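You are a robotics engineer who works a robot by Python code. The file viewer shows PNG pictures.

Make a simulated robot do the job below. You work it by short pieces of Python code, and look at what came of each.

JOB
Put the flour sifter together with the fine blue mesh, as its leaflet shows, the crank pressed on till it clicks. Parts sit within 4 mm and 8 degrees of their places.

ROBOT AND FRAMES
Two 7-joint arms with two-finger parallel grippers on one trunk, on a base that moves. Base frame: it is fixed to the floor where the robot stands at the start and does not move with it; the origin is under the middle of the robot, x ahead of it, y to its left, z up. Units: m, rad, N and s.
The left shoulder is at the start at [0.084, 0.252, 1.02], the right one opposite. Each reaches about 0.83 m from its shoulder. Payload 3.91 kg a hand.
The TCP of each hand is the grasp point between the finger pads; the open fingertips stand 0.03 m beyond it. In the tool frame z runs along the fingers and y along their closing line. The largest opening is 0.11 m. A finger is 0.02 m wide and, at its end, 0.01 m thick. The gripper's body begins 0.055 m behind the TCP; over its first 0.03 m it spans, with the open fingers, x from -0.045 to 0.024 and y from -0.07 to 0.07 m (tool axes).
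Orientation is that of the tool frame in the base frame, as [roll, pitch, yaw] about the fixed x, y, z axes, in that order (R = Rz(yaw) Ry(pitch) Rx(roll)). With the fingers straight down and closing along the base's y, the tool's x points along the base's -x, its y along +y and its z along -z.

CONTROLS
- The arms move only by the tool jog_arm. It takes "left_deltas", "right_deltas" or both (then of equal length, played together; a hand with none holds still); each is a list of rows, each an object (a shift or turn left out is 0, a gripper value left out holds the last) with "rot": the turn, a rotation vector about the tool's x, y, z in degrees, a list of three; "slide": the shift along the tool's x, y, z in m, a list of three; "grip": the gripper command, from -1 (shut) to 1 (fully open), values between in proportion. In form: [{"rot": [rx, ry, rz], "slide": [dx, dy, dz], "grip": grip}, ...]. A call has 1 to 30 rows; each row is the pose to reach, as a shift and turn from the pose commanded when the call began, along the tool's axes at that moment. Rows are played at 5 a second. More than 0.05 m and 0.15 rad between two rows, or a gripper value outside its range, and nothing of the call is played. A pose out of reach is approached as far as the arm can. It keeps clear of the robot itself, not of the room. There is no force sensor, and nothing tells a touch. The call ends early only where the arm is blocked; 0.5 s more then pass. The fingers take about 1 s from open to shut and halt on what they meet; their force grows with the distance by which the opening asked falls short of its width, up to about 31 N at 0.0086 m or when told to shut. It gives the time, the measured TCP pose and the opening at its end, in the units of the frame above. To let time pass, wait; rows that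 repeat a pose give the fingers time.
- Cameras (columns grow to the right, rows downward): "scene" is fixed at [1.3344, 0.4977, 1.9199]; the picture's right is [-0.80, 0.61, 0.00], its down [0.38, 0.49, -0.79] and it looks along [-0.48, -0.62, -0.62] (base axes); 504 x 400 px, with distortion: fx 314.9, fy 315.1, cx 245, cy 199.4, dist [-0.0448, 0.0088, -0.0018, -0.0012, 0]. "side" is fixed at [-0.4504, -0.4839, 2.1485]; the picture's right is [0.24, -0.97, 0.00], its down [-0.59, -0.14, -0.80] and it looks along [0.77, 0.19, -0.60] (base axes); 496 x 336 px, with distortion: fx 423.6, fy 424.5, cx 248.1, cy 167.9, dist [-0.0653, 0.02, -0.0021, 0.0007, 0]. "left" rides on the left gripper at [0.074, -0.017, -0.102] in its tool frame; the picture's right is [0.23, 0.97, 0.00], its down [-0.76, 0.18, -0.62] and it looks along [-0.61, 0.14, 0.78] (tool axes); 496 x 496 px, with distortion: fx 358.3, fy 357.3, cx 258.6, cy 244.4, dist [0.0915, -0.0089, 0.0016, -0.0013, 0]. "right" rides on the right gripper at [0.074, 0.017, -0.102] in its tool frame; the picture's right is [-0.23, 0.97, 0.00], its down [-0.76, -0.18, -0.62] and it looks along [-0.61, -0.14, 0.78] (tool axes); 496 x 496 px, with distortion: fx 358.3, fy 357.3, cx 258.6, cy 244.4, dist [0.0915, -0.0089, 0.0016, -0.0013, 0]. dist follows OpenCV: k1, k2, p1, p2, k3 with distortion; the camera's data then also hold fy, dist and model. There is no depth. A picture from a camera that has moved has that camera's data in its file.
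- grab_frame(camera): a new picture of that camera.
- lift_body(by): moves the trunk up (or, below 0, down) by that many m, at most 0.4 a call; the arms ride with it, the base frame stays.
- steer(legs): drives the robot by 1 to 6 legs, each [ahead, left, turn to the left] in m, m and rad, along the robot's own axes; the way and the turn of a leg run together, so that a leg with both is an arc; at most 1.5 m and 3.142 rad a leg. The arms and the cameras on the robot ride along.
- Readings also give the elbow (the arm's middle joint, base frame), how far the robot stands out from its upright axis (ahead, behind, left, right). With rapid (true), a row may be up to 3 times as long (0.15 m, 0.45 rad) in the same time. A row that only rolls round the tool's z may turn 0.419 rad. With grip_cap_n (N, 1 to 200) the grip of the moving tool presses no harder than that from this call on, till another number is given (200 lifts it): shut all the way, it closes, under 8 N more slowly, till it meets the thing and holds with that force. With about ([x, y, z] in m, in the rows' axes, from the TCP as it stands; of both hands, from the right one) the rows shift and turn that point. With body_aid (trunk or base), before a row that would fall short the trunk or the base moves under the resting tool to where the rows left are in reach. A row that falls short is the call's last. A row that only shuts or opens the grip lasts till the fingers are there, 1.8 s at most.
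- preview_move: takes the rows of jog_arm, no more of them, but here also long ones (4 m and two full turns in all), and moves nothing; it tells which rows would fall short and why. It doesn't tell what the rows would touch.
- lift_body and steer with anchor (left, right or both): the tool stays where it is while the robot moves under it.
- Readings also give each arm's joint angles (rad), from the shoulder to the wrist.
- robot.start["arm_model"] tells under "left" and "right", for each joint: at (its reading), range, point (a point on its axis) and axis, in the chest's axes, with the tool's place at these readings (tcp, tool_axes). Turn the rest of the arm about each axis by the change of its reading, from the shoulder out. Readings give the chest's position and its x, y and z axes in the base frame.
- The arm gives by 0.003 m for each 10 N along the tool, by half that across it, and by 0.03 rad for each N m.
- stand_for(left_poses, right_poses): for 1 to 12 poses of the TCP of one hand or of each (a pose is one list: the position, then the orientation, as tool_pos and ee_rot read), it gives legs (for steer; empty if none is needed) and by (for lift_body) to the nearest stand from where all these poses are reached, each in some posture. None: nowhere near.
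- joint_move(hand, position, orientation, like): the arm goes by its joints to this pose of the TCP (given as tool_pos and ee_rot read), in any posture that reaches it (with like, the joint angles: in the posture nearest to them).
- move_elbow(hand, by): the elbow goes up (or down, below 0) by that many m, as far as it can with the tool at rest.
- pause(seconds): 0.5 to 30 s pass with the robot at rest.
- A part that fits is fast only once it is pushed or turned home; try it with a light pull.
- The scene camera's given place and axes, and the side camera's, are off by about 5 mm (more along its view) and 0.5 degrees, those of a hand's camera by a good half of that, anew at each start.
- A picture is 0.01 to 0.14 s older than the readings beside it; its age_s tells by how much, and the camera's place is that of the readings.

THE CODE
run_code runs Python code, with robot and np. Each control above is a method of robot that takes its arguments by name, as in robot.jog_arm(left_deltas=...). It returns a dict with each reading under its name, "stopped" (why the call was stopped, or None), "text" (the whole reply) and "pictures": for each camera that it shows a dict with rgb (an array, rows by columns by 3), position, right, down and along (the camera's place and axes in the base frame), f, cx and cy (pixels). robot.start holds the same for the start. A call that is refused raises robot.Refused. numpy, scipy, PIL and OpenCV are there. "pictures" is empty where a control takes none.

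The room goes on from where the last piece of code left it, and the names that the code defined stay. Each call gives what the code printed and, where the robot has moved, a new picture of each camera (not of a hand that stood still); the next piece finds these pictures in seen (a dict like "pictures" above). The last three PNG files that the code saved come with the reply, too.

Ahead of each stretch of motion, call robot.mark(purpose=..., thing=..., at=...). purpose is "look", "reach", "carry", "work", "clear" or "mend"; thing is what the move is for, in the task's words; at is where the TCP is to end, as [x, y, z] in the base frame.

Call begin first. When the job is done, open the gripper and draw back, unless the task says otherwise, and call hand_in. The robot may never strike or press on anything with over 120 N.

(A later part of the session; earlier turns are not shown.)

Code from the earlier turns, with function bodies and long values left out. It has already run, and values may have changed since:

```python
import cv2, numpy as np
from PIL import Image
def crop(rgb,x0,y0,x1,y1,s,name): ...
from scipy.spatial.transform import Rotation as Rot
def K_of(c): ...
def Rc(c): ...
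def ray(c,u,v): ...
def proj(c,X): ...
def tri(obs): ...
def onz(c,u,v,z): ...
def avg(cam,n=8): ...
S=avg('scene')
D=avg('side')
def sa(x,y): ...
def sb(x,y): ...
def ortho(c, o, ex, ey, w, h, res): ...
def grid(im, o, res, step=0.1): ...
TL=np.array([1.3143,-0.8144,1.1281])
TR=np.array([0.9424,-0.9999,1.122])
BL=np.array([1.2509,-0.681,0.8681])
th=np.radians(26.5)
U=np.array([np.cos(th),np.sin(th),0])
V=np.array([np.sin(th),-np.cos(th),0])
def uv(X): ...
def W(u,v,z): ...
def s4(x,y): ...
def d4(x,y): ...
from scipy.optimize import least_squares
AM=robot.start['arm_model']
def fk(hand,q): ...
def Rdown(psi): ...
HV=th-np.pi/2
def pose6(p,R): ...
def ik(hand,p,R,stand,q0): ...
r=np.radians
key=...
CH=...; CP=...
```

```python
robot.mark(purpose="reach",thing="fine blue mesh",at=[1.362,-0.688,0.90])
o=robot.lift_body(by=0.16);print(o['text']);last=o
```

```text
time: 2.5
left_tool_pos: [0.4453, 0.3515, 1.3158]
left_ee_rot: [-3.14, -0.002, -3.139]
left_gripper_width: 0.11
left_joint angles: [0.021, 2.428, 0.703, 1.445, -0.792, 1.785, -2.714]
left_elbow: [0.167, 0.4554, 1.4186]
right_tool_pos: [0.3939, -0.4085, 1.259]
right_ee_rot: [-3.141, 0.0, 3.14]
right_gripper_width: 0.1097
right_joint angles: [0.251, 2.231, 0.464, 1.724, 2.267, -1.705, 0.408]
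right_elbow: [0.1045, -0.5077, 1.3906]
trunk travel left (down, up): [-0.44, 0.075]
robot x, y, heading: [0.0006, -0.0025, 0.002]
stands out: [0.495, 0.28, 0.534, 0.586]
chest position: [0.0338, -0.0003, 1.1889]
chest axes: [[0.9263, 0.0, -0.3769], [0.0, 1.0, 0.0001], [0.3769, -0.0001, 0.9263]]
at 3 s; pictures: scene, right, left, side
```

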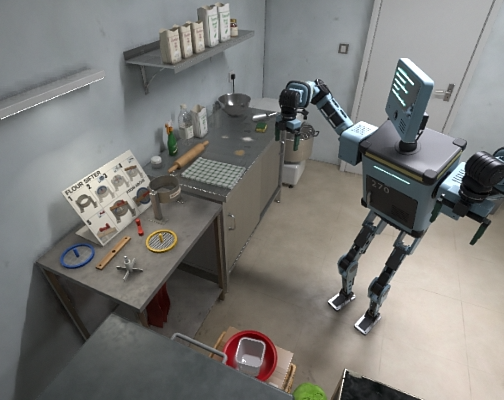

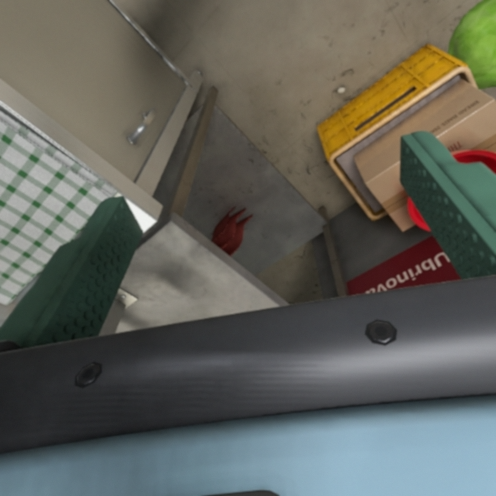

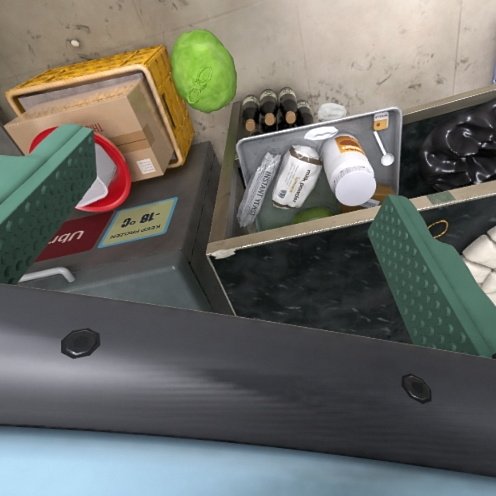

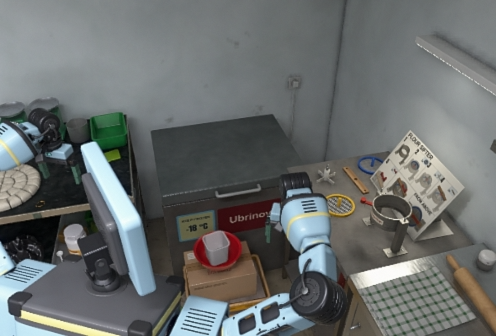

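```python
CH=np.array(o['chest axes']).T; CP=np.array(o['chest position'])
def ikm(hand,p,R,stand,seeds):
    Rb=Rot.from_euler('z',stand[2]).as_matrix();pc=CH.T@(Rb.T@(p-np.array([stand[0],stand[1],0]))-CP);Rcc=CH.T@Rb.T@R
    rg=np.array(AM[hand]['range']);mid=rg.mean(1);hw=(rg[:,1]-rg[:,0])/2
    def f(q):
        a,b,_=fk(hand,q);return np.r_[(a-pc)*30,Rot.from_matrix(Rcc.T@b).as_rotvec()*6,0.05*((q-mid)/hw)**4]
    best=None
    for q0 in seeds:
        s=least_squares(f,q0,bounds=(rg[:,0],rg[:,1]),max_nfev=60)
        if best is None or s.cost<best.cost: best=s
    q=best.x;return q,np.linalg.norm(best.fun[:3])/30,np.minimum(q-rg[:,0],rg[:,1]-q).min()
seeds=[np.array(o['left_joint angles']),np.array([.5,1.5,0,1.6,-1,1.2,-2.3])]
key['rotorb']=(W(.4555,1.057,1.10),HV)
for st in [(0.40,0.62,-12),(0.40,0.62,-25),(0.43,0.60,-18),(0.36,0.62,-15)]:
    P0=W(st[0],st[1],0);stand=(P0[0],P0[1],HV+np.radians(st[2]));print(st)
    for k,(p,a) in key.items():
        q,e,m=ikm('left',p,Rdown(a),stand,seeds);print('  ',k,q.round(2),round(e,4),round(m,2))
Sx=seen['scene']
for n,(u_,v_),y in [('knee L',(371,296),.11),('knee R',(337,268),-.11),('chest LL',(412,234),.17),('chest top L',(428,185),.17)]:
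    oo,d=ray(Sx,u_,v_);print(n,oo+d*(y-oo[1])/d[1])
```

```text
(0.4, 0.62, -12)
   blue [-0.76  2.05  0.53  1.1  -1.05  1.1  -2.71] 0.0 0.29
   bluehi [ 0.14  1.95  0.12  1.55 -1.19  1.44 -2.47] 0.0 0.53
   body [ 2.13  0.68 -1.75  2.07 -1.48  1.45 -1.56] 0.0 0.44
   bodyhi [ 2.46  0.65 -1.66  1.93 -1.12  1.64 -1.66] 0.0 0.37
   rotor [ 1.1   2.03 -1.25  2.23 -1.57  0.98 -2.24] 0.0 0.28
   bar [-0.11  1.84 -0.02  1.88 -1.48  0.99 -1.01] 0.0 0.63
   barb [ 2.31  0.68 -1.71  2.03 -1.28  1.53 -0.03] 0.0 0.48
   crank [ 1.59  1.18 -1.45  1.99 -1.79  1.43 -2.11] 0.0 0.52
   rotorb [ 2.35  0.67 -1.69  2.01 -1.24  1.55 -1.61] 0.0 0.45
(0.4, 0.62, -25)
   blue [ 0.96  1.64 -0.93  1.28 -1.4   1.25 -2.64] 0.0 0.36
   bluehi [ 1.07  2.03 -0.82  1.67 -1.23  1.46 -2.51] 0.0 0.5
   body [ 2.11  1.01 -1.72  2.29 -1.52  1.5  -1.44] 0.0 0.23
   bodyhi [-0.26  2.26  1.04  2.13 -0.98  1.49 -1.64] 0.0 0.31
   rotor [ 1.09  2.35 -1.58  2.27 -1.48  0.7  -2.4 ] 0.0 0.22
   bar [ 0.82  1.98 -1.13  1.99 -1.45  0.83 -1.07] 0.0 0.52
   barb [-0.41  2.23  0.98  2.24 -1.18  1.35  0.02] 0.0 0.27
   crank [-0.09  1.87 -0.05  2.17 -1.65  0.98 -2.02] 0.0 0.35
   rotorb [-0.37  2.23  1.    2.22 -1.13  1.39 -1.57] 0.0 0.29
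(0.43, 0.6, -18)
   blue [-0.63  1.94  0.44  1.18 -1.12  1.1  -2.63] 0.0 0.37
   bluehi [ 0.41  1.96 -0.16  1.61 -1.19  1.43 -2.42] 0.0 0.58
   body [ 2.13  0.73 -1.75  2.05 -1.48  1.46 -1.53] 0.0 0.46
   bodyhi [ 2.47  0.69 -1.68  1.91 -1.13  1.65 -1.62] 0.0 0.36
   rotor [ 1.15  2.11 -1.35  2.28 -1.59  0.95 -2.16] 0.0 0.23
   bar [ 0.18  1.84 -0.34  1.93 -1.49  0.97 -0.94] 0.0 0.59
   barb [ 2.31  0.72 -1.72  2.01 -1.29  1.54  0.01] 0.0 0.47
   crank [ 1.48  1.24 -1.33  2.01 -1.8   1.44 -2.06] 0.0 0.51
   rotorb [ 2.35  0.72 -1.71  1.99 -1.25  1.57 -1.58] 0.0 0.44
(0.36, 0.62, -15)
   blue [-0.74  1.95  0.51  1.01 -1.05  1.14 -2.84] 0.0 0.17
   bluehi [ 0.42  1.92 -0.18  1.48 -1.21  1.47 -2.59] 0.0 0.41
   body [ 2.12  0.89 -1.74  2.19 -1.5   1.48 -1.59] 0.0 0.33
   bodyhi [-0.4   2.35  1.16  2.04 -1.02  1.51 -1.77] 0.0 0.22
   rotor [ 1.26  2.13 -1.45  2.14 -1.51  0.98 -2.43] 0.0 0.38
   bar [ 0.34  1.84 -0.53  1.83 -1.43  0.96 -1.16] 0.0 0.68
   barb [-0.54  2.33  1.1   2.14 -1.19  1.37 -0.12] 0.0 0.24
   crank [-0.48  2.03  0.35  2.02 -1.53  0.94 -2.17] 0.0 0.5
   rotorb [ 2.36  0.87 -1.69  2.12 -1.25  1.6  -1.64] 0.0 0.39
knee L [0.1613 0.11   0.4345]
knee R [ 0.2055 -0.11    0.4965]
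chest LL [0.172  0.17   0.9666]
chest top L [0.242  0.17   1.2585]
at 3 s; pictures: none, as the robot has not moved
```

```python
Sx=avg('scene',4)
crop(Sx['rgb'],310,120,470,345,5,'a.png')
```

```text
at 3 s; pictures: a.png
```

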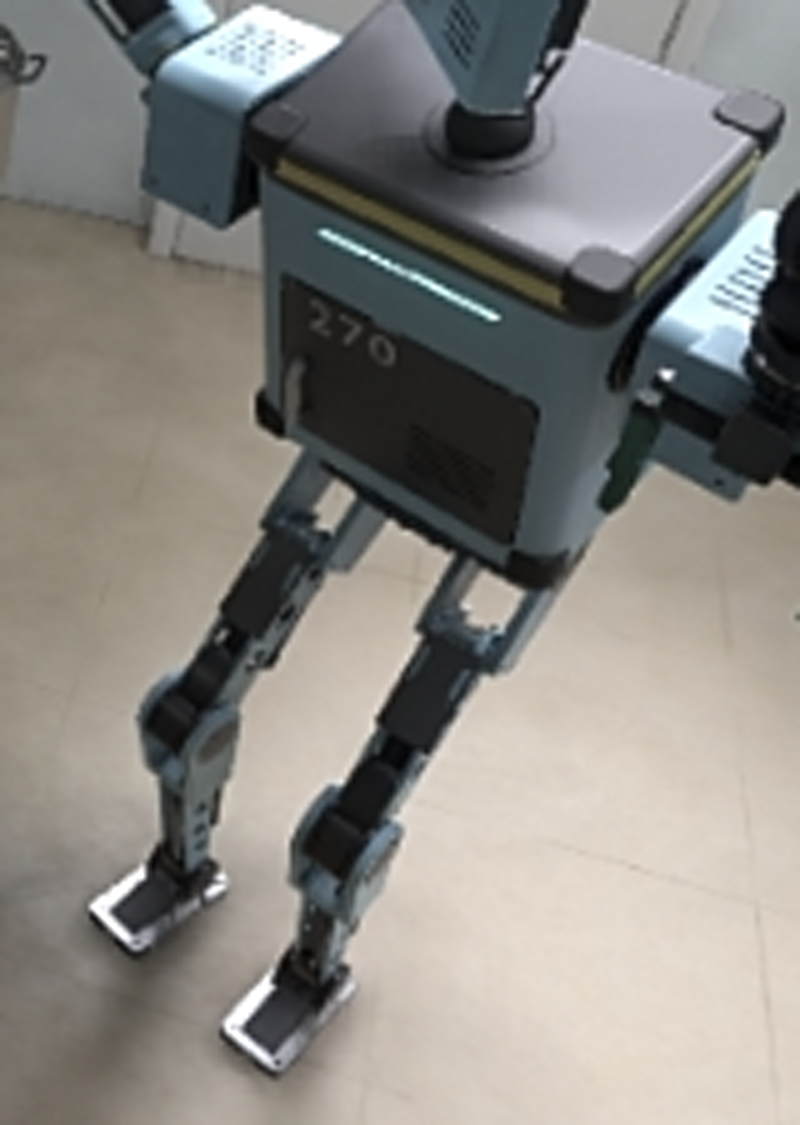

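```python
def sym(pl,pr):
    f=lambda p:(310+(p[0]+.5)/5-.5,120+(p[1]+.5)/5-.5)
    s=least_squares(lambda x:np.r_[proj(Sx,[x[0],x[1]-.01,x[2]])[0]-f(pl),proj(Sx,[x[0],-x[1]-.01,x[2]])[0]-f(pr)],[.1,.1,.7]);return s.x,s.fun
print('chest bottom',sym((540,575),(268,420)))
print('chest top',sym((600,280),(270,130)))
print('knee',sym((328,845),(172,725)))
print('toe',sym((247,1050),(112,930)))
print('hip',sym((455,635),(295,530)))
```

```text
chest bottom (array([0.0094, 0.1584, 0.8438]), array([-0.3642,  0.6035,  0.4069, -0.6778]))
chest top (array([0.1744, 0.1514, 1.2553]), array([-0.1665,  0.353 ,  0.1894, -0.407 ]))
knee (array([0.1163, 0.11  , 0.4525]), array([-0.048 ,  0.0618,  0.0515, -0.0664]))
toe (array([0.0993, 0.1144, 0.0002]), array([-0.0559,  0.0623,  0.0595, -0.0663]))
hip (array([-0.0147,  0.1021,  0.7014]), array([ 0.0681, -0.1052, -0.0729,  0.1129]))
at 3 s; pictures: none, as the robot has not moved
```

```python
goal=W(.41,.61,0);gh=HV+r(-15)
def twist(cur,goal,gh):
    d=Rot.from_euler('z',-cur[2]).apply([goal[0]-cur[0],goal[1]-cur[1],0]);t=gh-cur[2]
    e=Rot.from_euler('z',-t/2).apply(d)/np.sinc(t/2/np.pi);return np.array([e[0],e[1],t])
cur=o['robot x, y, heading'];tw=twist(cur,goal,gh);print(tw)
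o=robot.steer(legs=[[float(x) for x in tw/2]]);print(o['text'])
c2=o['robot x, y, heading'];h=tw/2
pred=Rot.from_euler('z',h[2]/2).apply([h[0],h[1],0])*np.sinc(h[2]/2/np.pi);print(pred,c2)
if np.hypot(pred[0]-c2[0],pred[1]-c2[1])<0.04 and not o['stopped']:
    tw=twist(c2,goal,gh);o=robot.steer(legs=[[float(x) for x in tw]]);print(o['text']);print(uv(np.array(o['robot x, y, heading'])))
```

```text
[ 0.7826  0.1344 -1.3721]
time: 5.5
left_tool_pos: [0.9387, -0.0835, 1.3174]
left_ee_rot: [-3.14, 0.0, 2.442]
left_gripper_width: 0.11
left_joint angles: [0.024, 2.428, 0.705, 1.445, -0.792, 1.787, -2.714]
left_elbow: [0.7949, 0.1727, 1.4182]
right_tool_pos: [0.409, -0.6318, 1.2615]
right_ee_rot: [-3.141, 0.0, 2.44]
right_gripper_width: 0.1097
right_joint angles: [0.253, 2.231, 0.464, 1.724, 2.269, -1.707, 0.408]
right_elbow: [0.1244, -0.5212, 1.3902]
trunk travel left (down, up): [-0.44, 0.074]
robot x, y, heading: [0.3706, -0.0633, -0.701]
stands out: [0.493, 0.28, 0.534, 0.586]
chest position: [0.3981, -0.0882, 1.1877]
chest axes: [[0.7081, -0.5977, -0.376], [0.6451, 0.7641, 0.0001], [0.2873, -0.2426, 0.9266]]
[ 0.3835 -0.067   0.    ] [0.3706, -0.0633, -0.701]
time: 13.4
left_tool_pos: [1.0322, -0.2843, 1.3167]
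left_ee_rot: [-3.14, 0.001, 2.222]
left_gripper_width: 0.11
left_joint angles: [0.024, 2.428, 0.705, 1.443, -0.792, 1.787, -2.714]
left_elbow: [0.9438, 0.0007, 1.4194]
right_tool_pos: [0.3949, -0.7038, 1.2608]
right_ee_rot: [3.141, 0.002, 2.22]
right_gripper_width: 0.1097
right_joint angles: [0.253, 2.232, 0.464, 1.724, 2.269, -1.707, 0.408]
right_elbow: [0.1393, -0.534, 1.3899]
trunk travel left (down, up): [-0.44, 0.074]
robot x, y, heading: [0.4799, -0.1438, -0.914]
stands out: [0.494, 0.28, 0.535, 0.585]
chest position: [0.5021, -0.1709, 1.1887]
chest axes: [[0.5608, -0.7371, -0.3772], [0.7958, 0.6055, -0.0001], [0.2284, -0.3001, 0.9261]]
stopped in leg 1: the robot was blocked; the commanded pose is now the measured one
[ 0.3653  0.3428 -0.914 ]
at 13 s; pictures: scene, right, left, side
```

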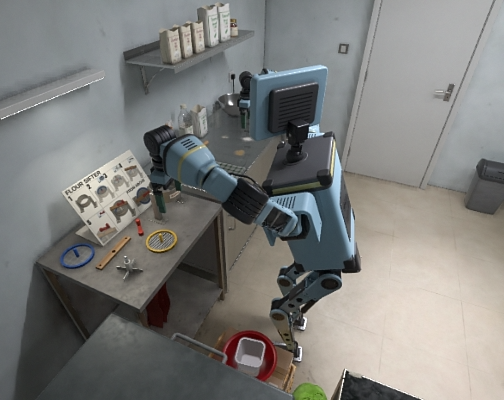

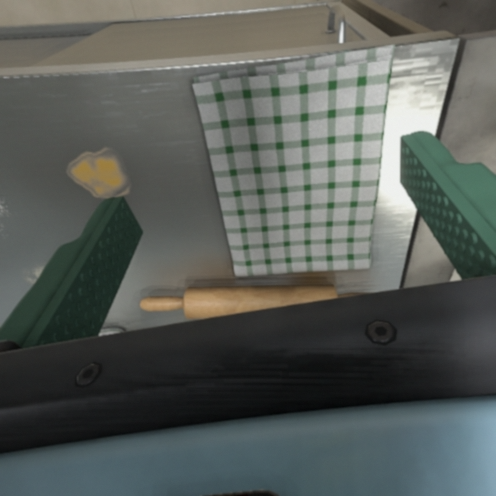

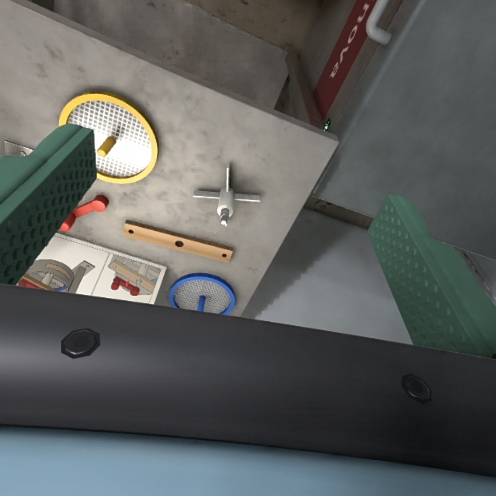

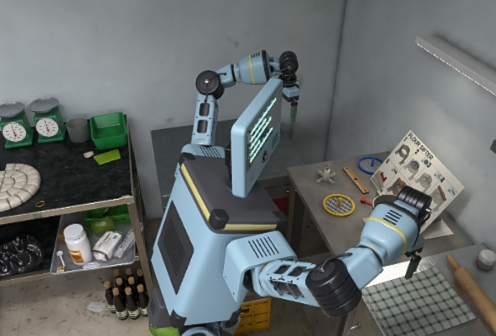

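```python
S2=avg('scene',4);D2=avg('side',4)
a=cv2.resize(np.hstack([S['rgb'][250:400,190:390],S2['rgb'][250:400,190:390]]),None,fx=4,fy=4,interpolation=cv2.INTER_CUBIC)
Image.fromarray(a).save('a.png')
a=cv2.resize(np.hstack([D['rgb'][180:336,110:330],D2['rgb'][180:336,110:330]]),None,fx=3.5,fy=3.5,interpolation=cv2.INTER_CUBIC)
Image.fromarray(a).save('b.png')
L0=robot.start['pictures']['left'];R0=robot.start['pictures']['right']
for n,p in [('crate corner floor (right cam)',onz(R0,352,143,0)),('crate top FR (right cam)',onz(R0,325,148,.29)),('crate top FL (right cam)',onz(R0,447,56,.29)),('crate top FL (left cam)',onz(L0,152,54,.29)),('green',onz(L0,197,80,.05))]: print(n,uv(p))
```

```text
crate corner floor (right cam) [0.7115 0.5677 0.    ]
crate top FR (right cam) [0.5329 0.6114 0.29  ]
crate top FL (right cam) [0.5261 0.2901 0.29  ]
crate top FL (left cam) [0.6096 0.1578 0.29  ]
green [0.7362 0.1247 0.05  ]
at 13 s; pictures: a.png, b.png
```

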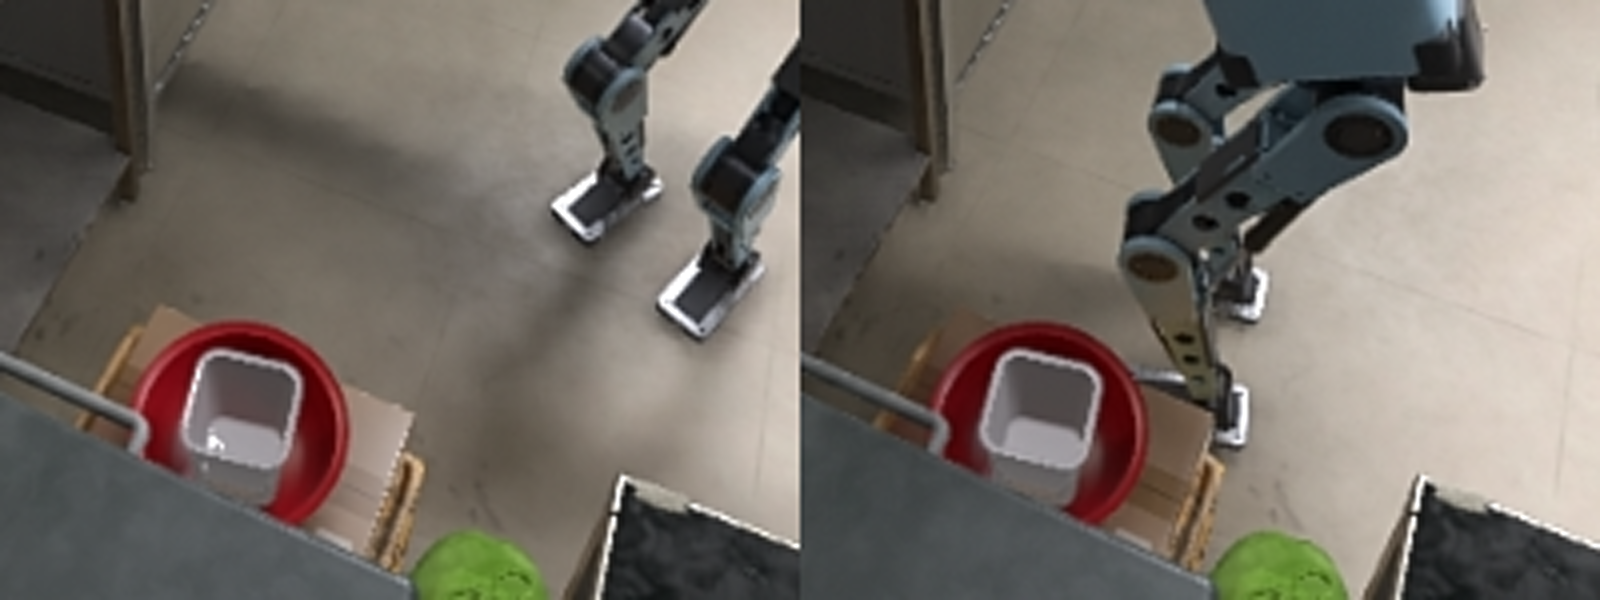

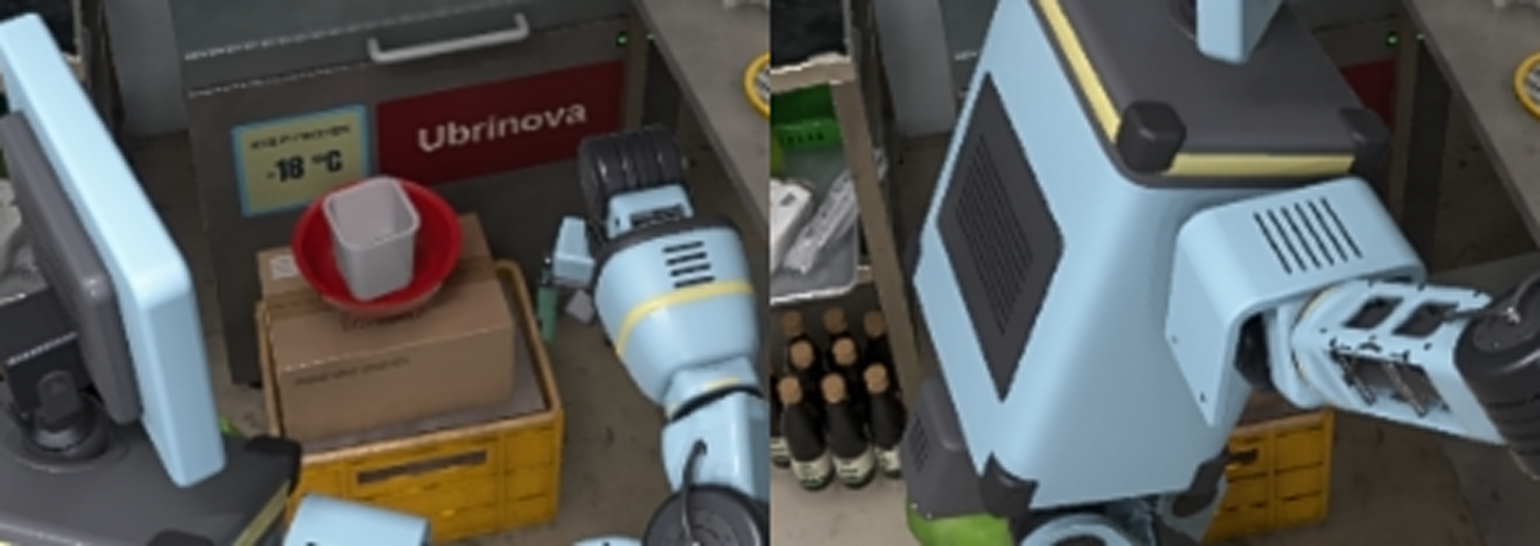

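```python
a=np.hstack([cv2.resize(np.ascontiguousarray(R0['rgb'][20:280,300:496]),None,fx=4,fy=4,interpolation=cv2.INTER_CUBIC),cv2.resize(np.ascontiguousarray(L0['rgb'][20:280,0:220]),None,fx=4,fy=4,interpolation=cv2.INTER_CUBIC)])
Image.fromarray(a).save('a.png')
print(*[(uv(x),e) for x,e in [tri([(R0,325,148),d4(563,752)]),tri([(R0,447,56),(L0,152,54)]),tri([(R0,447,56),d4(245,810)]),tri([(L0,152,54),d4(245,810)])]],sep='\n')
for z in (.2,.25,.3,.35): print(z,uv(onz(*d4(563,752),z)),uv(onz(R0,325,148,z)),uv(onz(R0,447,56,z)),uv(onz(L0,152,54,z)))
```

```text
(array([0.2971, 0.5351, 0.8093]), [0.01, 0.01])
(array([0.6425, 0.2338, 0.0355]), [0.0008, 0.0008])
(array([0.5258, 0.2677, 0.4032]), [0.063, 0.063])
(array([0.6283, 0.1922, 0.299 ]), [0.04, 0.04])
0.2 [0.7198 0.6596 0.2   ] [0.5744 0.6231 0.2   ] [0.567  0.2701 0.2   ] [0.6215 0.1848 0.2   ]
0.25 [0.6854 0.6486 0.25  ] [0.5513 0.6166 0.25  ] [0.5443 0.2812 0.25  ] [0.6149 0.1698 0.25  ]
0.3 [0.6511 0.6377 0.3   ] [0.5283 0.6101 0.3   ] [0.5216 0.2923 0.3   ] [0.6083 0.1548 0.3   ]
0.35 [0.6167 0.6267 0.35  ] [0.5052 0.6037 0.35  ] [0.4989 0.3035 0.35  ] [0.6017 0.1398 0.35  ]
at 13 s; pictures: a.png
```

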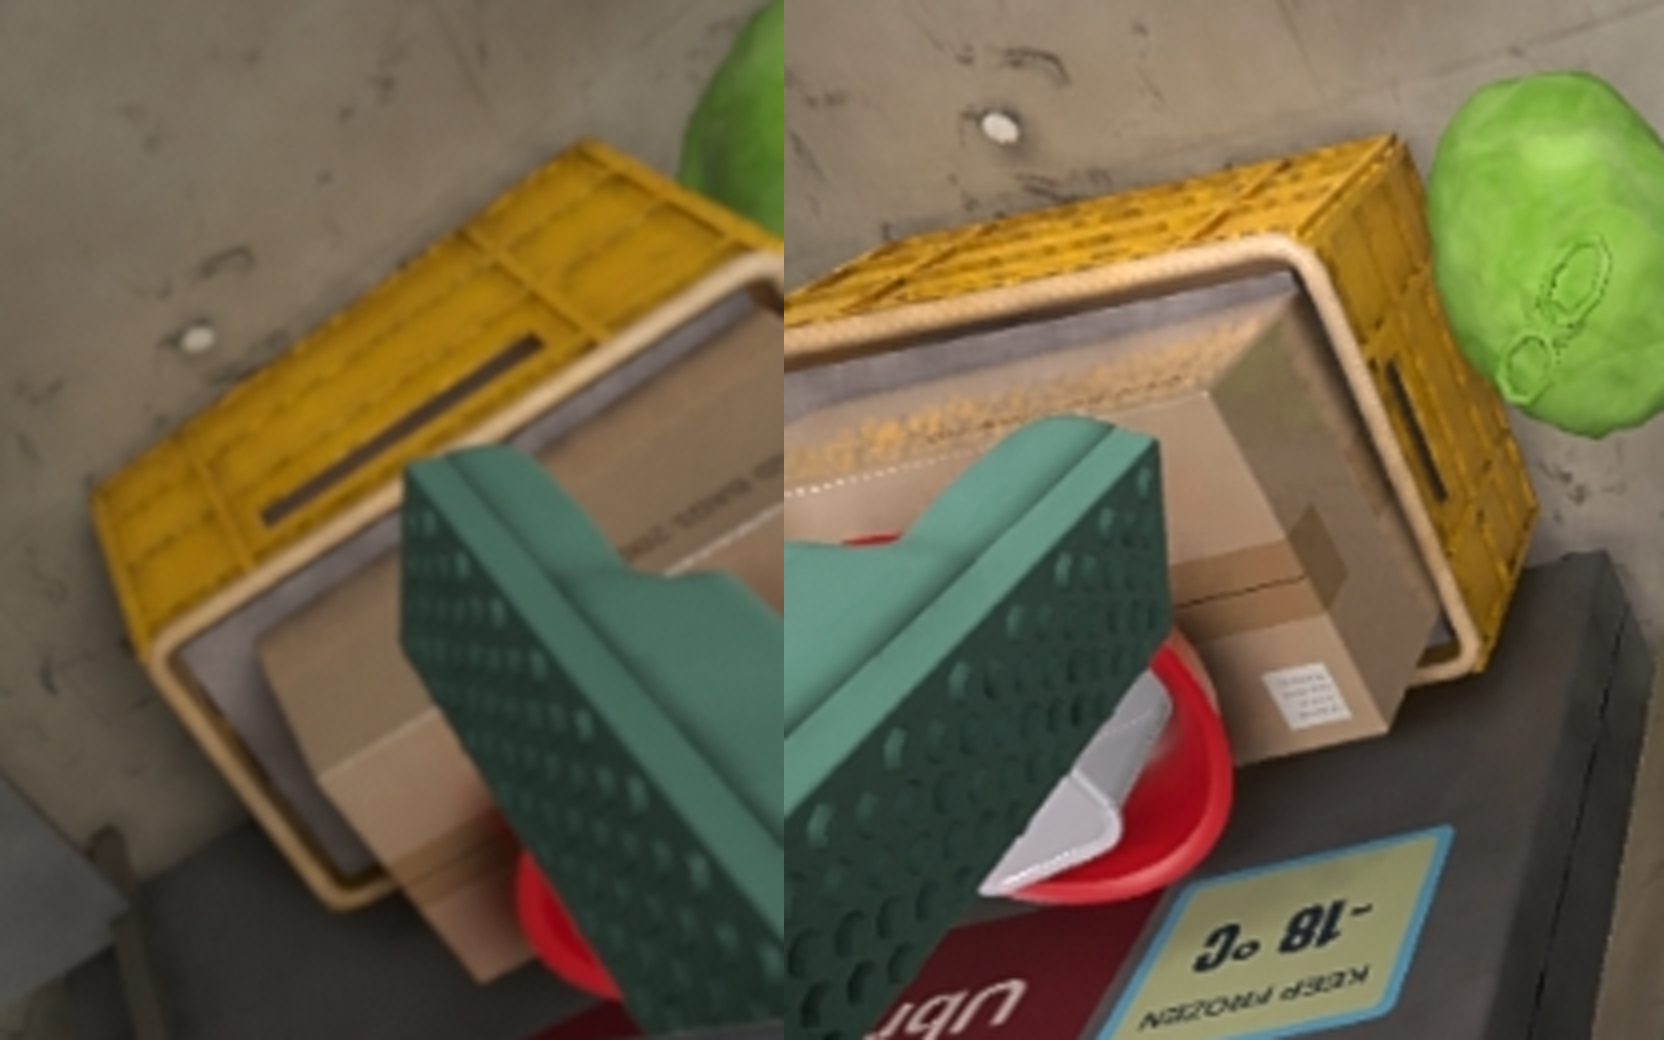

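```python
def r4(x,y): return (R0,300+(x+.5)/4-.5,20+(y+.5)/4-.5)
def l4(x,y): return (L0,(x-784+.5)/4-.5,20+(y+.5)/4-.5)
for n,ob in [('white',[r4(197,339),l4(1001,128)]),('scratch',[r4(247,250),l4(1060,72)]),('crate FL bottom',[r4(587,139),l4(1393,136)]),('crate FR bottom',[r4(92,492),d4(555,875)]),('crate FR top',[r4(150,655),d4(563,752)])]:
    X,e=tri(ob);print(n,uv(X),e)
L2=avg('left',3);R2=avg('right',3)
a=np.hstack([cv2.resize(np.ascontiguousarray(R0['rgb'][60:330,110:360]),None,fx=3,fy=3,interpolation=cv2.INTER_CUBIC),cv2.resize(np.ascontiguousarray(L2['rgb'][0:270,130:400]),None,fx=3,fy=3,interpolation=cv2.INTER_CUBIC)])
Image.fromarray(a).save('a.png')
print(o['stopped'])
```

```text
white [0.5787 0.5108 0.035 ] [0.0016, 0.0016]
scratch [0.5532 0.4511 0.0255] [0.005, 0.005]
crate FL bottom [0.6404 0.2337 0.0323] [0.0026, 0.0026]
crate FR bottom [0.6174 0.631  0.0672] [0.0056, 0.0056]
crate FR top [0.6003 0.6259 0.3703] [0.0043, 0.0043]
stopped in leg 1: the robot was blocked; the commanded pose is now the measured one
at 13 s; pictures: a.png
```

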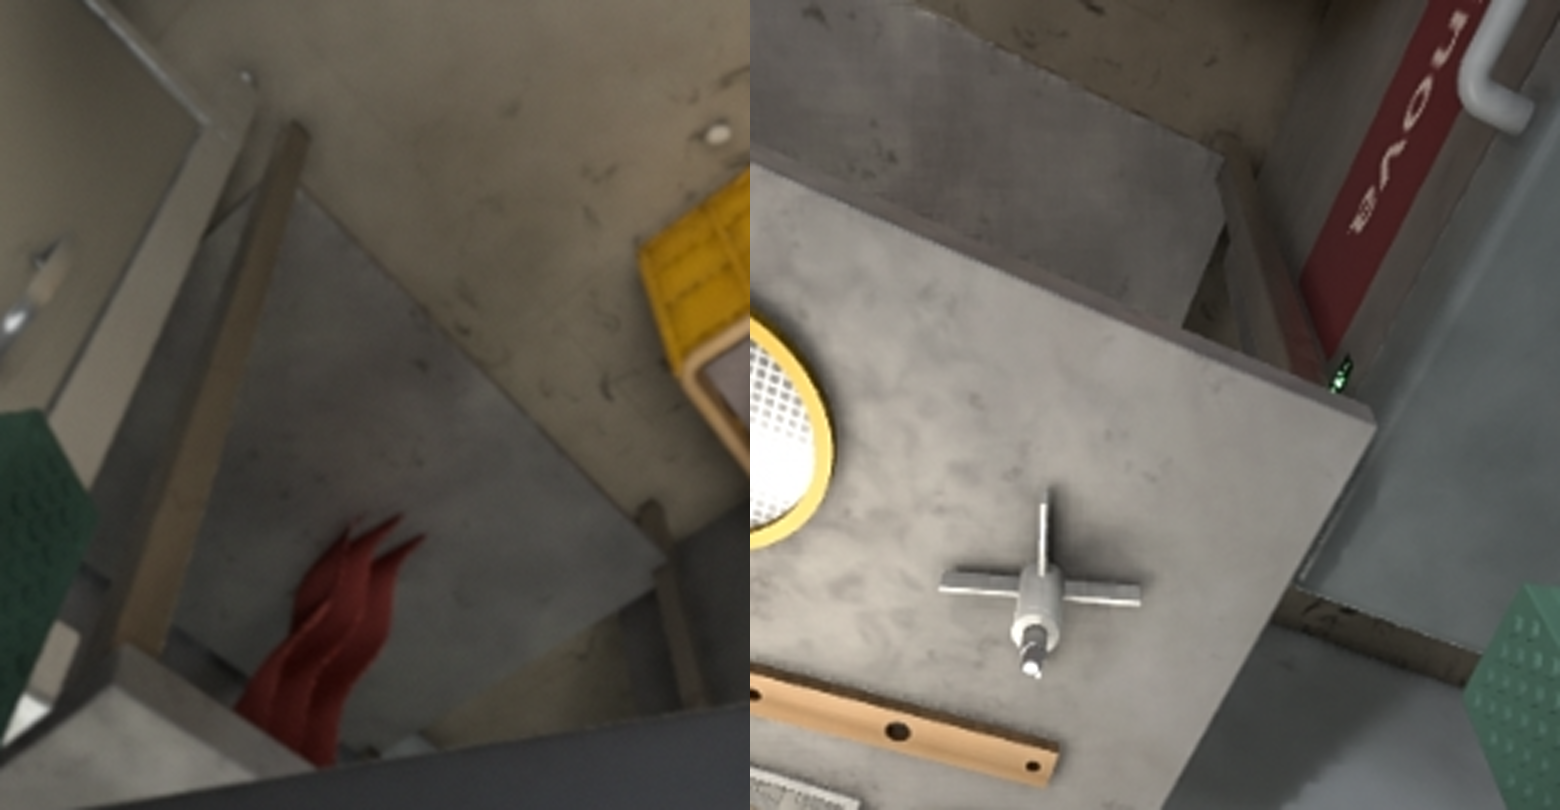

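```python
cur=o['robot x, y, heading']
def endof(cur,legs):
    c=np.array(cur,float)
    for a,l,t in legs:
        d=Rot.from_euler('z',c[2]+t/2).apply([a,l,0])*np.sinc(t/2/np.pi);c=c+[d[0],d[1],t]
    return c
for ks in [['blue'],['blue','bluehi'],['blue','body'],list(key),['rotor','bar','crank','body','barb']]:
    s=robot.stand_for(left_poses=[pose6(key[k][0],Rdown(key[k][1])) for k in ks])
    if s['legs'] is None: print(ks,None);continue
    e=endof(cur,s['legs']);print(ks,s['legs'],s['by'],uv(e)[:2],np.degrees(e[2]-HV))
def r3(x,y): return (R0,110+(x+.5)/3-.5,60+(y+.5)/3-.5)
print('leg R foot',uv(onz(*r3(298,123),0)),'leg L foot',uv(onz(*r3(652,500),0)),'crate',uv(onz(*r4(92,492),0)),uv(onz(*r4(587,139),0)),uv(onz(*l4(1393,136),0)))
print('cab',uv(onz(*r3(247,80),0)))
for z in (.1,.15,.2): print(z,uv(onz(*r3(300,190),z)),uv(onz(*r3(662,555),z)),uv(onz(L2,130+(1222-750)/3,152/3,z)))
```

```text
['blue'] None
['blue', 'bluehi'] None
['blue', 'body'] None
['blue', 'bluehi', 'body', 'bodyhi', 'rotor', 'bar', 'barb', 'crank', 'rotorb'] None
['rotor', 'bar', 'crank', 'body', 'barb'] [[0.15, -0.075, 0.0], [0.0, 0.0, -0.524]] -0.1 [0.3207 0.5045] -18.891330939812395
leg R foot [0.2941 0.8503 0.    ] leg L foot [0.9593 0.8276 0.    ] crate [0.6449 0.6446 0.    ] [0.6525 0.2254 0.    ] [0.6468 0.2449 0.    ]
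cab [0.2304 0.8613 0.    ]
0.1 [0.3266 0.8655 0.1   ] [0.9725 0.8383 0.1   ] [0.9492 0.8334 0.1   ]
0.15 [0.3169 0.8486 0.15  ] [0.9335 0.8227 0.15  ] [0.9423 0.8263 0.15  ]
0.2 [0.3071 0.8318 0.2   ] [0.8944 0.8071 0.2   ] [0.9353 0.8192 0.2   ]
at 13 s; pictures: scene, side
```

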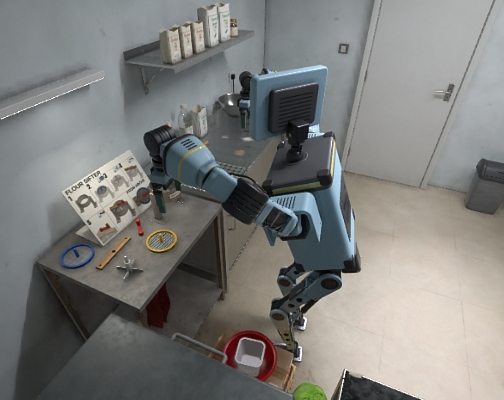

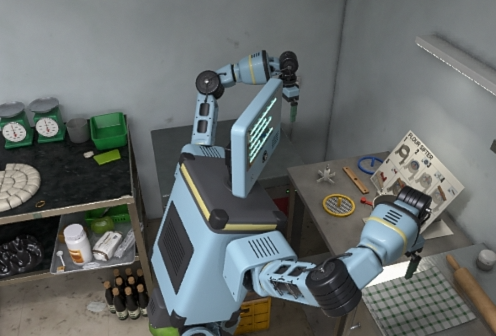

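```python
def Rtilt(psi,t):
    # fingers lean outward (toward heading psi) by t, closing line stays level
    return Rdown(psi)@Rot.from_euler('y',-t).as_matrix()
print(Rtilt(0,r(20))[:,2])
def ask(poses,hand='left'):
    s=robot.stand_for(**{hand+'_poses':poses})
    if s['legs'] is None: return None
    e=endof(cur,s['legs']);return uv(e)[:2].round(3),round(float(np.degrees(e[2]-HV))),s['by'],s['legs']
for t in (5,10,15,20,25,30,40):
    print(t,ask([pose6(W(.912,1.223,.90),Rtilt(HV+r(35),r(t)))]))
for u_ in (0.0,0.2,0.4,0.6,0.8):
    for v_ in (1.2,1.3,1.35,1.4,1.45):
        print(u_,v_,ask([pose6(W(u_,v_,1.0),Rdown(HV+r(20)))]))
```

```text
[ 0.342   0.     -0.9397]
5 None
10 None
15 None
20 None
25 (array([0.321, 0.504]), -19, -0.1, [[0.15, -0.075, 0.0], [0.0, 0.0, -0.524]])
30 (array([0.321, 0.504]), -19, -0.1, [[0.15, -0.075, 0.0], [0.0, 0.0, -0.524]])
40 (array([0.321, 0.504]), -19, -0.2, [[0.15, -0.075, 0.0], [0.0, 0.0, -0.524]])
0.0 1.2 (array([-0.106,  0.665]), -4, 0.0, [[0.225, -0.525, 0.0], [0.0, 0.0, -0.262]])
0.0 1.3 (array([-0.106,  0.665]), -19, 0.0, [[0.225, -0.525, 0.0], [0.0, 0.0, -0.524]])
0.0 1.35 (array([-0.033,  0.65 ]), -49, 0.0, [[0.225, -0.45, 0.0], [0.0, 0.0, -1.047]])
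0.0 1.4 (array([-0.033,  0.65 ]), -49, 0.0, [[0.225, -0.45, 0.0], [0.0, 0.0, -1.047]])
0.0 1.45 (array([-0.033,  0.65 ]), -49, 0.0, [[0.225, -0.45, 0.0], [0.0, 0.0, -1.047]])
0.2 1.2 (array([-0.033,  0.65 ]), -4, 0.0, [[0.225, -0.45, 0.0], [0.0, 0.0, -0.262]])
0.2 1.3 (array([-0.033,  0.65 ]), -19, -0.1, [[0.225, -0.45, 0.0], [0.0, 0.0, -0.524]])
0.2 1.35 (array([-0.033,  0.65 ]), -49, 0.0, [[0.225, -0.45, 0.0], [0.0, 0.0, -1.047]])
0.2 1.4 (array([-0.033,  0.65 ]), -49, 0.0, [[0.225, -0.45, 0.0], [0.0, 0.0, -1.047]])
0.2 1.45 (array([-0.033,  0.65 ]), -49, 0.0, [[0.225, -0.45, 0.0], [0.0, 0.0, -1.047]])
0.4 1.2 (array([0.321, 0.504]), -49, 0.0, [[0.15, -0.075, 0.0], [0.0, 0.0, -1.047]])
0.4 1.3 (array([0.247, 0.519]), -49, 0.0, [[0.15, -0.15, 0.0], [0.0, 0.0, -1.047]])
0.4 1.35 (array([-0.033,  0.65 ]), -49, 0.0, [[0.225, -0.45, 0.0], [0.0, 0.0, -1.047]])
0.4 1.4 None
0.4 1.45 None
0.6 1.2 (array([0.321, 0.504]), -49, 0.0, [[0.15, -0.075, 0.0], [0.0, 0.0, -1.047]])
0.6 1.3 (array([0.321, 0.504]), -49, 0.0, [[0.15, -0.075, 0.0], [0.0, 0.0, -1.047]])
0.6 1.35 None
0.6 1.4 None
0.6 1.45 None
0.8 1.2 (array([0.321, 0.504]), -49, 0.0, [[0.15, -0.075, 0.0], [0.0, 0.0, -1.047]])
0.8 1.3 None
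0.8 1.35 None
0.8 1.4 None
0.8 1.45 None
at 13 s; pictures: scene, side
```

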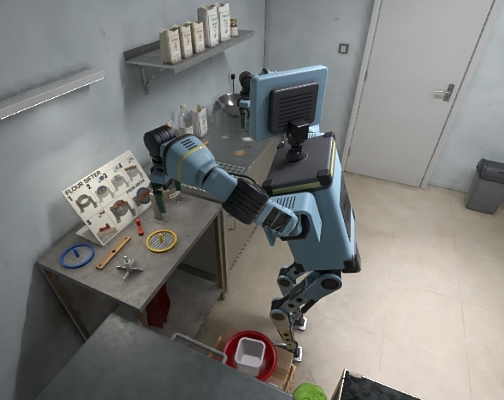

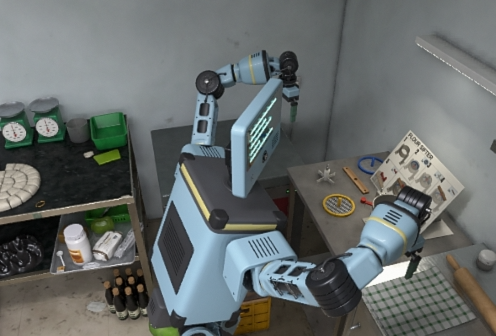

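```python
CH=Rot.from_euler('z',-cur[2]).as_matrix()@np.array(o['chest axes']).T; CP=Rot.from_euler('z',-cur[2]).apply(np.array(o['chest position'])-[cur[0],cur[1],0])
seeds=[np.array(o['left_joint angles']),np.array([.5,1.5,0,1.6,-1,1.2,-2.3])]
for st in [(0.345,0.53,-20),(0.345,0.53,-30),(0.345,0.53,-38)]:
    P0=W(st[0],st[1],0);stand=(P0[0],P0[1],HV+np.radians(st[2]));print(st)
    for t in (8,14):
        for z in (.90,.97):
            q,e,m=ikm('left',W(.912,1.223,z),Rtilt(HV+r(38),r(t)),stand,seeds);print('   blue',t,z,q.round(2),round(e,4),round(m,2))
    for k,(p,a) in key.items():
        if 'blue' in k: continue
        q,e,m=ikm('left',p,Rdown(a),stand,seeds);print('  ',k,q.round(2),round(e,4),round(m,2))
```

```text
(0.345, 0.53, -20)
   blue 8 0.9 [ 1.66  1.13 -1.4   0.49 -1.59  1.28 -2.76] 0.0 0.24
   blue 8 0.97 [-0.82  2.04  0.51  0.6  -0.91  1.19 -2.78] 0.0 0.22
   blue 14 0.9 [-0.89  2.02  0.4   0.76 -0.87  0.89 -2.7 ] 0.0 0.27
   blue 14 0.97 [-0.65  1.96  0.45  0.83 -1.11  1.06 -2.62] 0.0 0.38
   body [ 2.1   1.01 -1.72  1.97 -1.51  1.51 -1.83] 0.0 0.49
   bodyhi [-0.35  2.28  0.98  1.83 -1.06  1.54 -1.98] 0.0 0.29
   rotor [ 1.35  2.03 -1.46  1.89 -1.44  1.07 -2.51] 0.0 0.49
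   bar [ 0.05  1.8  -0.25  1.51 -1.27  1.01 -1.35] 0.0 0.76
   barb [-0.47  2.24  0.92  1.93 -1.19  1.38 -0.36] 0.0 0.32
   crank [ 1.63  1.36 -1.48  1.73 -1.68  1.35 -2.4 ] 0.0 0.6
   rotorb [-0.44  2.25  0.95  1.92 -1.16  1.43 -1.94] 0.0 0.32
(0.345, 0.53, -30)
   blue 8 0.9 [ 1.23  1.46 -1.1   0.71 -1.49  1.23 -2.72] 0.0 0.29
   blue 8 0.97 [-0.21  1.68  0.27  0.79 -1.33  1.28 -2.7 ] 0.0 0.3
   blue 14 0.9 [ 0.79  1.55 -0.76  0.9  -1.49  1.07 -2.59] 0.0 0.42
   blue 14 0.97 [ 0.61  1.67 -0.53  0.96 -1.44  1.17 -2.58] 0.0 0.42
   body [-0.27  2.03  0.51  2.13 -1.36  1.21 -1.83] 0.0 0.38
   bodyhi [ 0.07  2.13  0.55  1.99 -1.02  1.5  -1.97] 0.0 0.43
   rotor [ 1.45  2.28 -1.68  1.9  -1.39  1.   -2.62] 0.0 0.29
   bar [ 0.84  1.91 -1.18  1.58 -1.19  0.9  -1.43] 0.0 0.65
   barb [-0.06  2.07  0.5   2.09 -1.18  1.35 -0.33] 0.0 0.42
   crank [ 0.4   1.77 -0.51  1.85 -1.5   1.05 -2.4 ] 0.0 0.6
   rotorb [-0.03  2.08  0.53  2.07 -1.14  1.4  -1.91] 0.0 0.44
(0.345, 0.53, -38)
   blue 8 0.9 [ 1.36  1.67 -1.59  0.76 -1.12  1.08 -2.79] 0.0 0.21
   blue 8 0.97 [ 1.46  1.75 -1.39  0.83 -1.35  1.28 -2.74] 0.0 0.27
   blue 14 0.9 [ 1.42  1.75 -1.64  0.94 -1.23  0.94 -2.66] 0.0 0.34
   blue 14 0.97 [ 1.47  1.83 -1.44  1.   -1.4   1.14 -2.63] 0.0 0.37
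   body [ 0.27  1.94 -0.06  2.24 -1.39  1.21 -1.82] 0.0 0.27
   bodyhi [ 0.51  2.1   0.11  2.09 -1.    1.5  -1.97] 0.0 0.42
   rotor [ 1.36  2.43 -1.82  1.87 -1.25  0.85 -2.78] 0.0 0.14
   bar [ 0.88  2.06 -1.47  1.6  -0.95  0.74 -1.61] 0.0 0.51
   barb [ 0.44  2.03 -0.02  2.2  -1.17  1.34 -0.34] 0.0 0.31
   crank [ 1.05  1.91 -1.25  1.91 -1.48  0.97 -2.44] 0.0 0.56
   rotorb [ 0.47  2.04  0.01  2.18 -1.13  1.39 -1.92] 0.0 0.33
at 13 s; pictures: none, as the robot has not moved
```

```python
views={'start':L0,'block':L2}
robot.mark(purpose="reach",thing="fine blue mesh",at=[1.362,-0.688,0.90])
tw=twist(cur,W(.333,.43,0),HV+r(-6));print(tw)
o=robot.steer(legs=[[float(x) for x in tw]]);cur=o['robot x, y, heading'];print(o['time'],o['stopped'],uv(np.array(cur)),np.degrees(cur[2]-HV))
views['mid']=avg('left',3)
if not o['stopped']:
    tw=twist(cur,W(.343,.525,0),HV+r(-27));print(tw)
    o=robot.steer(legs=[[float(x) for x in tw]]);cur=o['robot x, y, heading'];print(o['text'],uv(np.array(cur)),np.degrees(cur[2]-HV))
    views['stand']=avg('left',3)
def big(c,name,s=2.4,box=(0,0,496,370),flip=False):
    x0,y0,x1,y1=box;im=cv2.resize(np.ascontiguousarray(c['rgb'][y0:y1,x0:x1]),None,fx=s,fy=s,interpolation=cv2.INTER_CUBIC)
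    Image.fromarray(im[::-1,::-1] if flip else im).save(name)
big(views['mid'],'a.png',3);big(views['stand'],'b.png',3)
```

```text
[ 0.086  -0.0363 -0.299 ]
14.9 None [ 0.3335  0.4313 -1.219 ] -6.3435552264473625
[ 0.0875  0.0362 -0.3605]
time: 16.8
left_tool_pos: [0.8912, -0.7626, 1.3157]
left_ee_rot: [-3.139, 0.0, 1.567]
left_gripper_width: 0.11
left_joint angles: [0.024, 2.428, 0.705, 1.445, -0.792, 1.787, -2.714]
left_elbow: [0.9952, -0.4854, 1.4227]
right_tool_pos: [0.1313, -0.7078, 1.2611]
right_ee_rot: [-3.141, 0.002, 1.565]
right_gripper_width: 0.1097
right_joint angles: [0.253, 2.231, 0.464, 1.724, 2.269, -1.707, 0.408]
right_elbow: [0.0314, -0.4208, 1.3896]
trunk travel left (down, up): [-0.44, 0.074]
robot x, y, heading: [0.5416, -0.3158, -1.572]
stands out: [0.494, 0.28, 0.535, 0.585]
chest position: [0.5405, -0.3496, 1.189]
chest axes: [[-0.0043, -0.9262, -0.3771], [1.0, -0.0045, -0.0002], [-0.0016, -0.3771, 0.9262]] [ 0.3438  0.5243 -1.572 ] -26.56896539456542
at 17 s; pictures: scene, right, left, side, a.png, b.png
```

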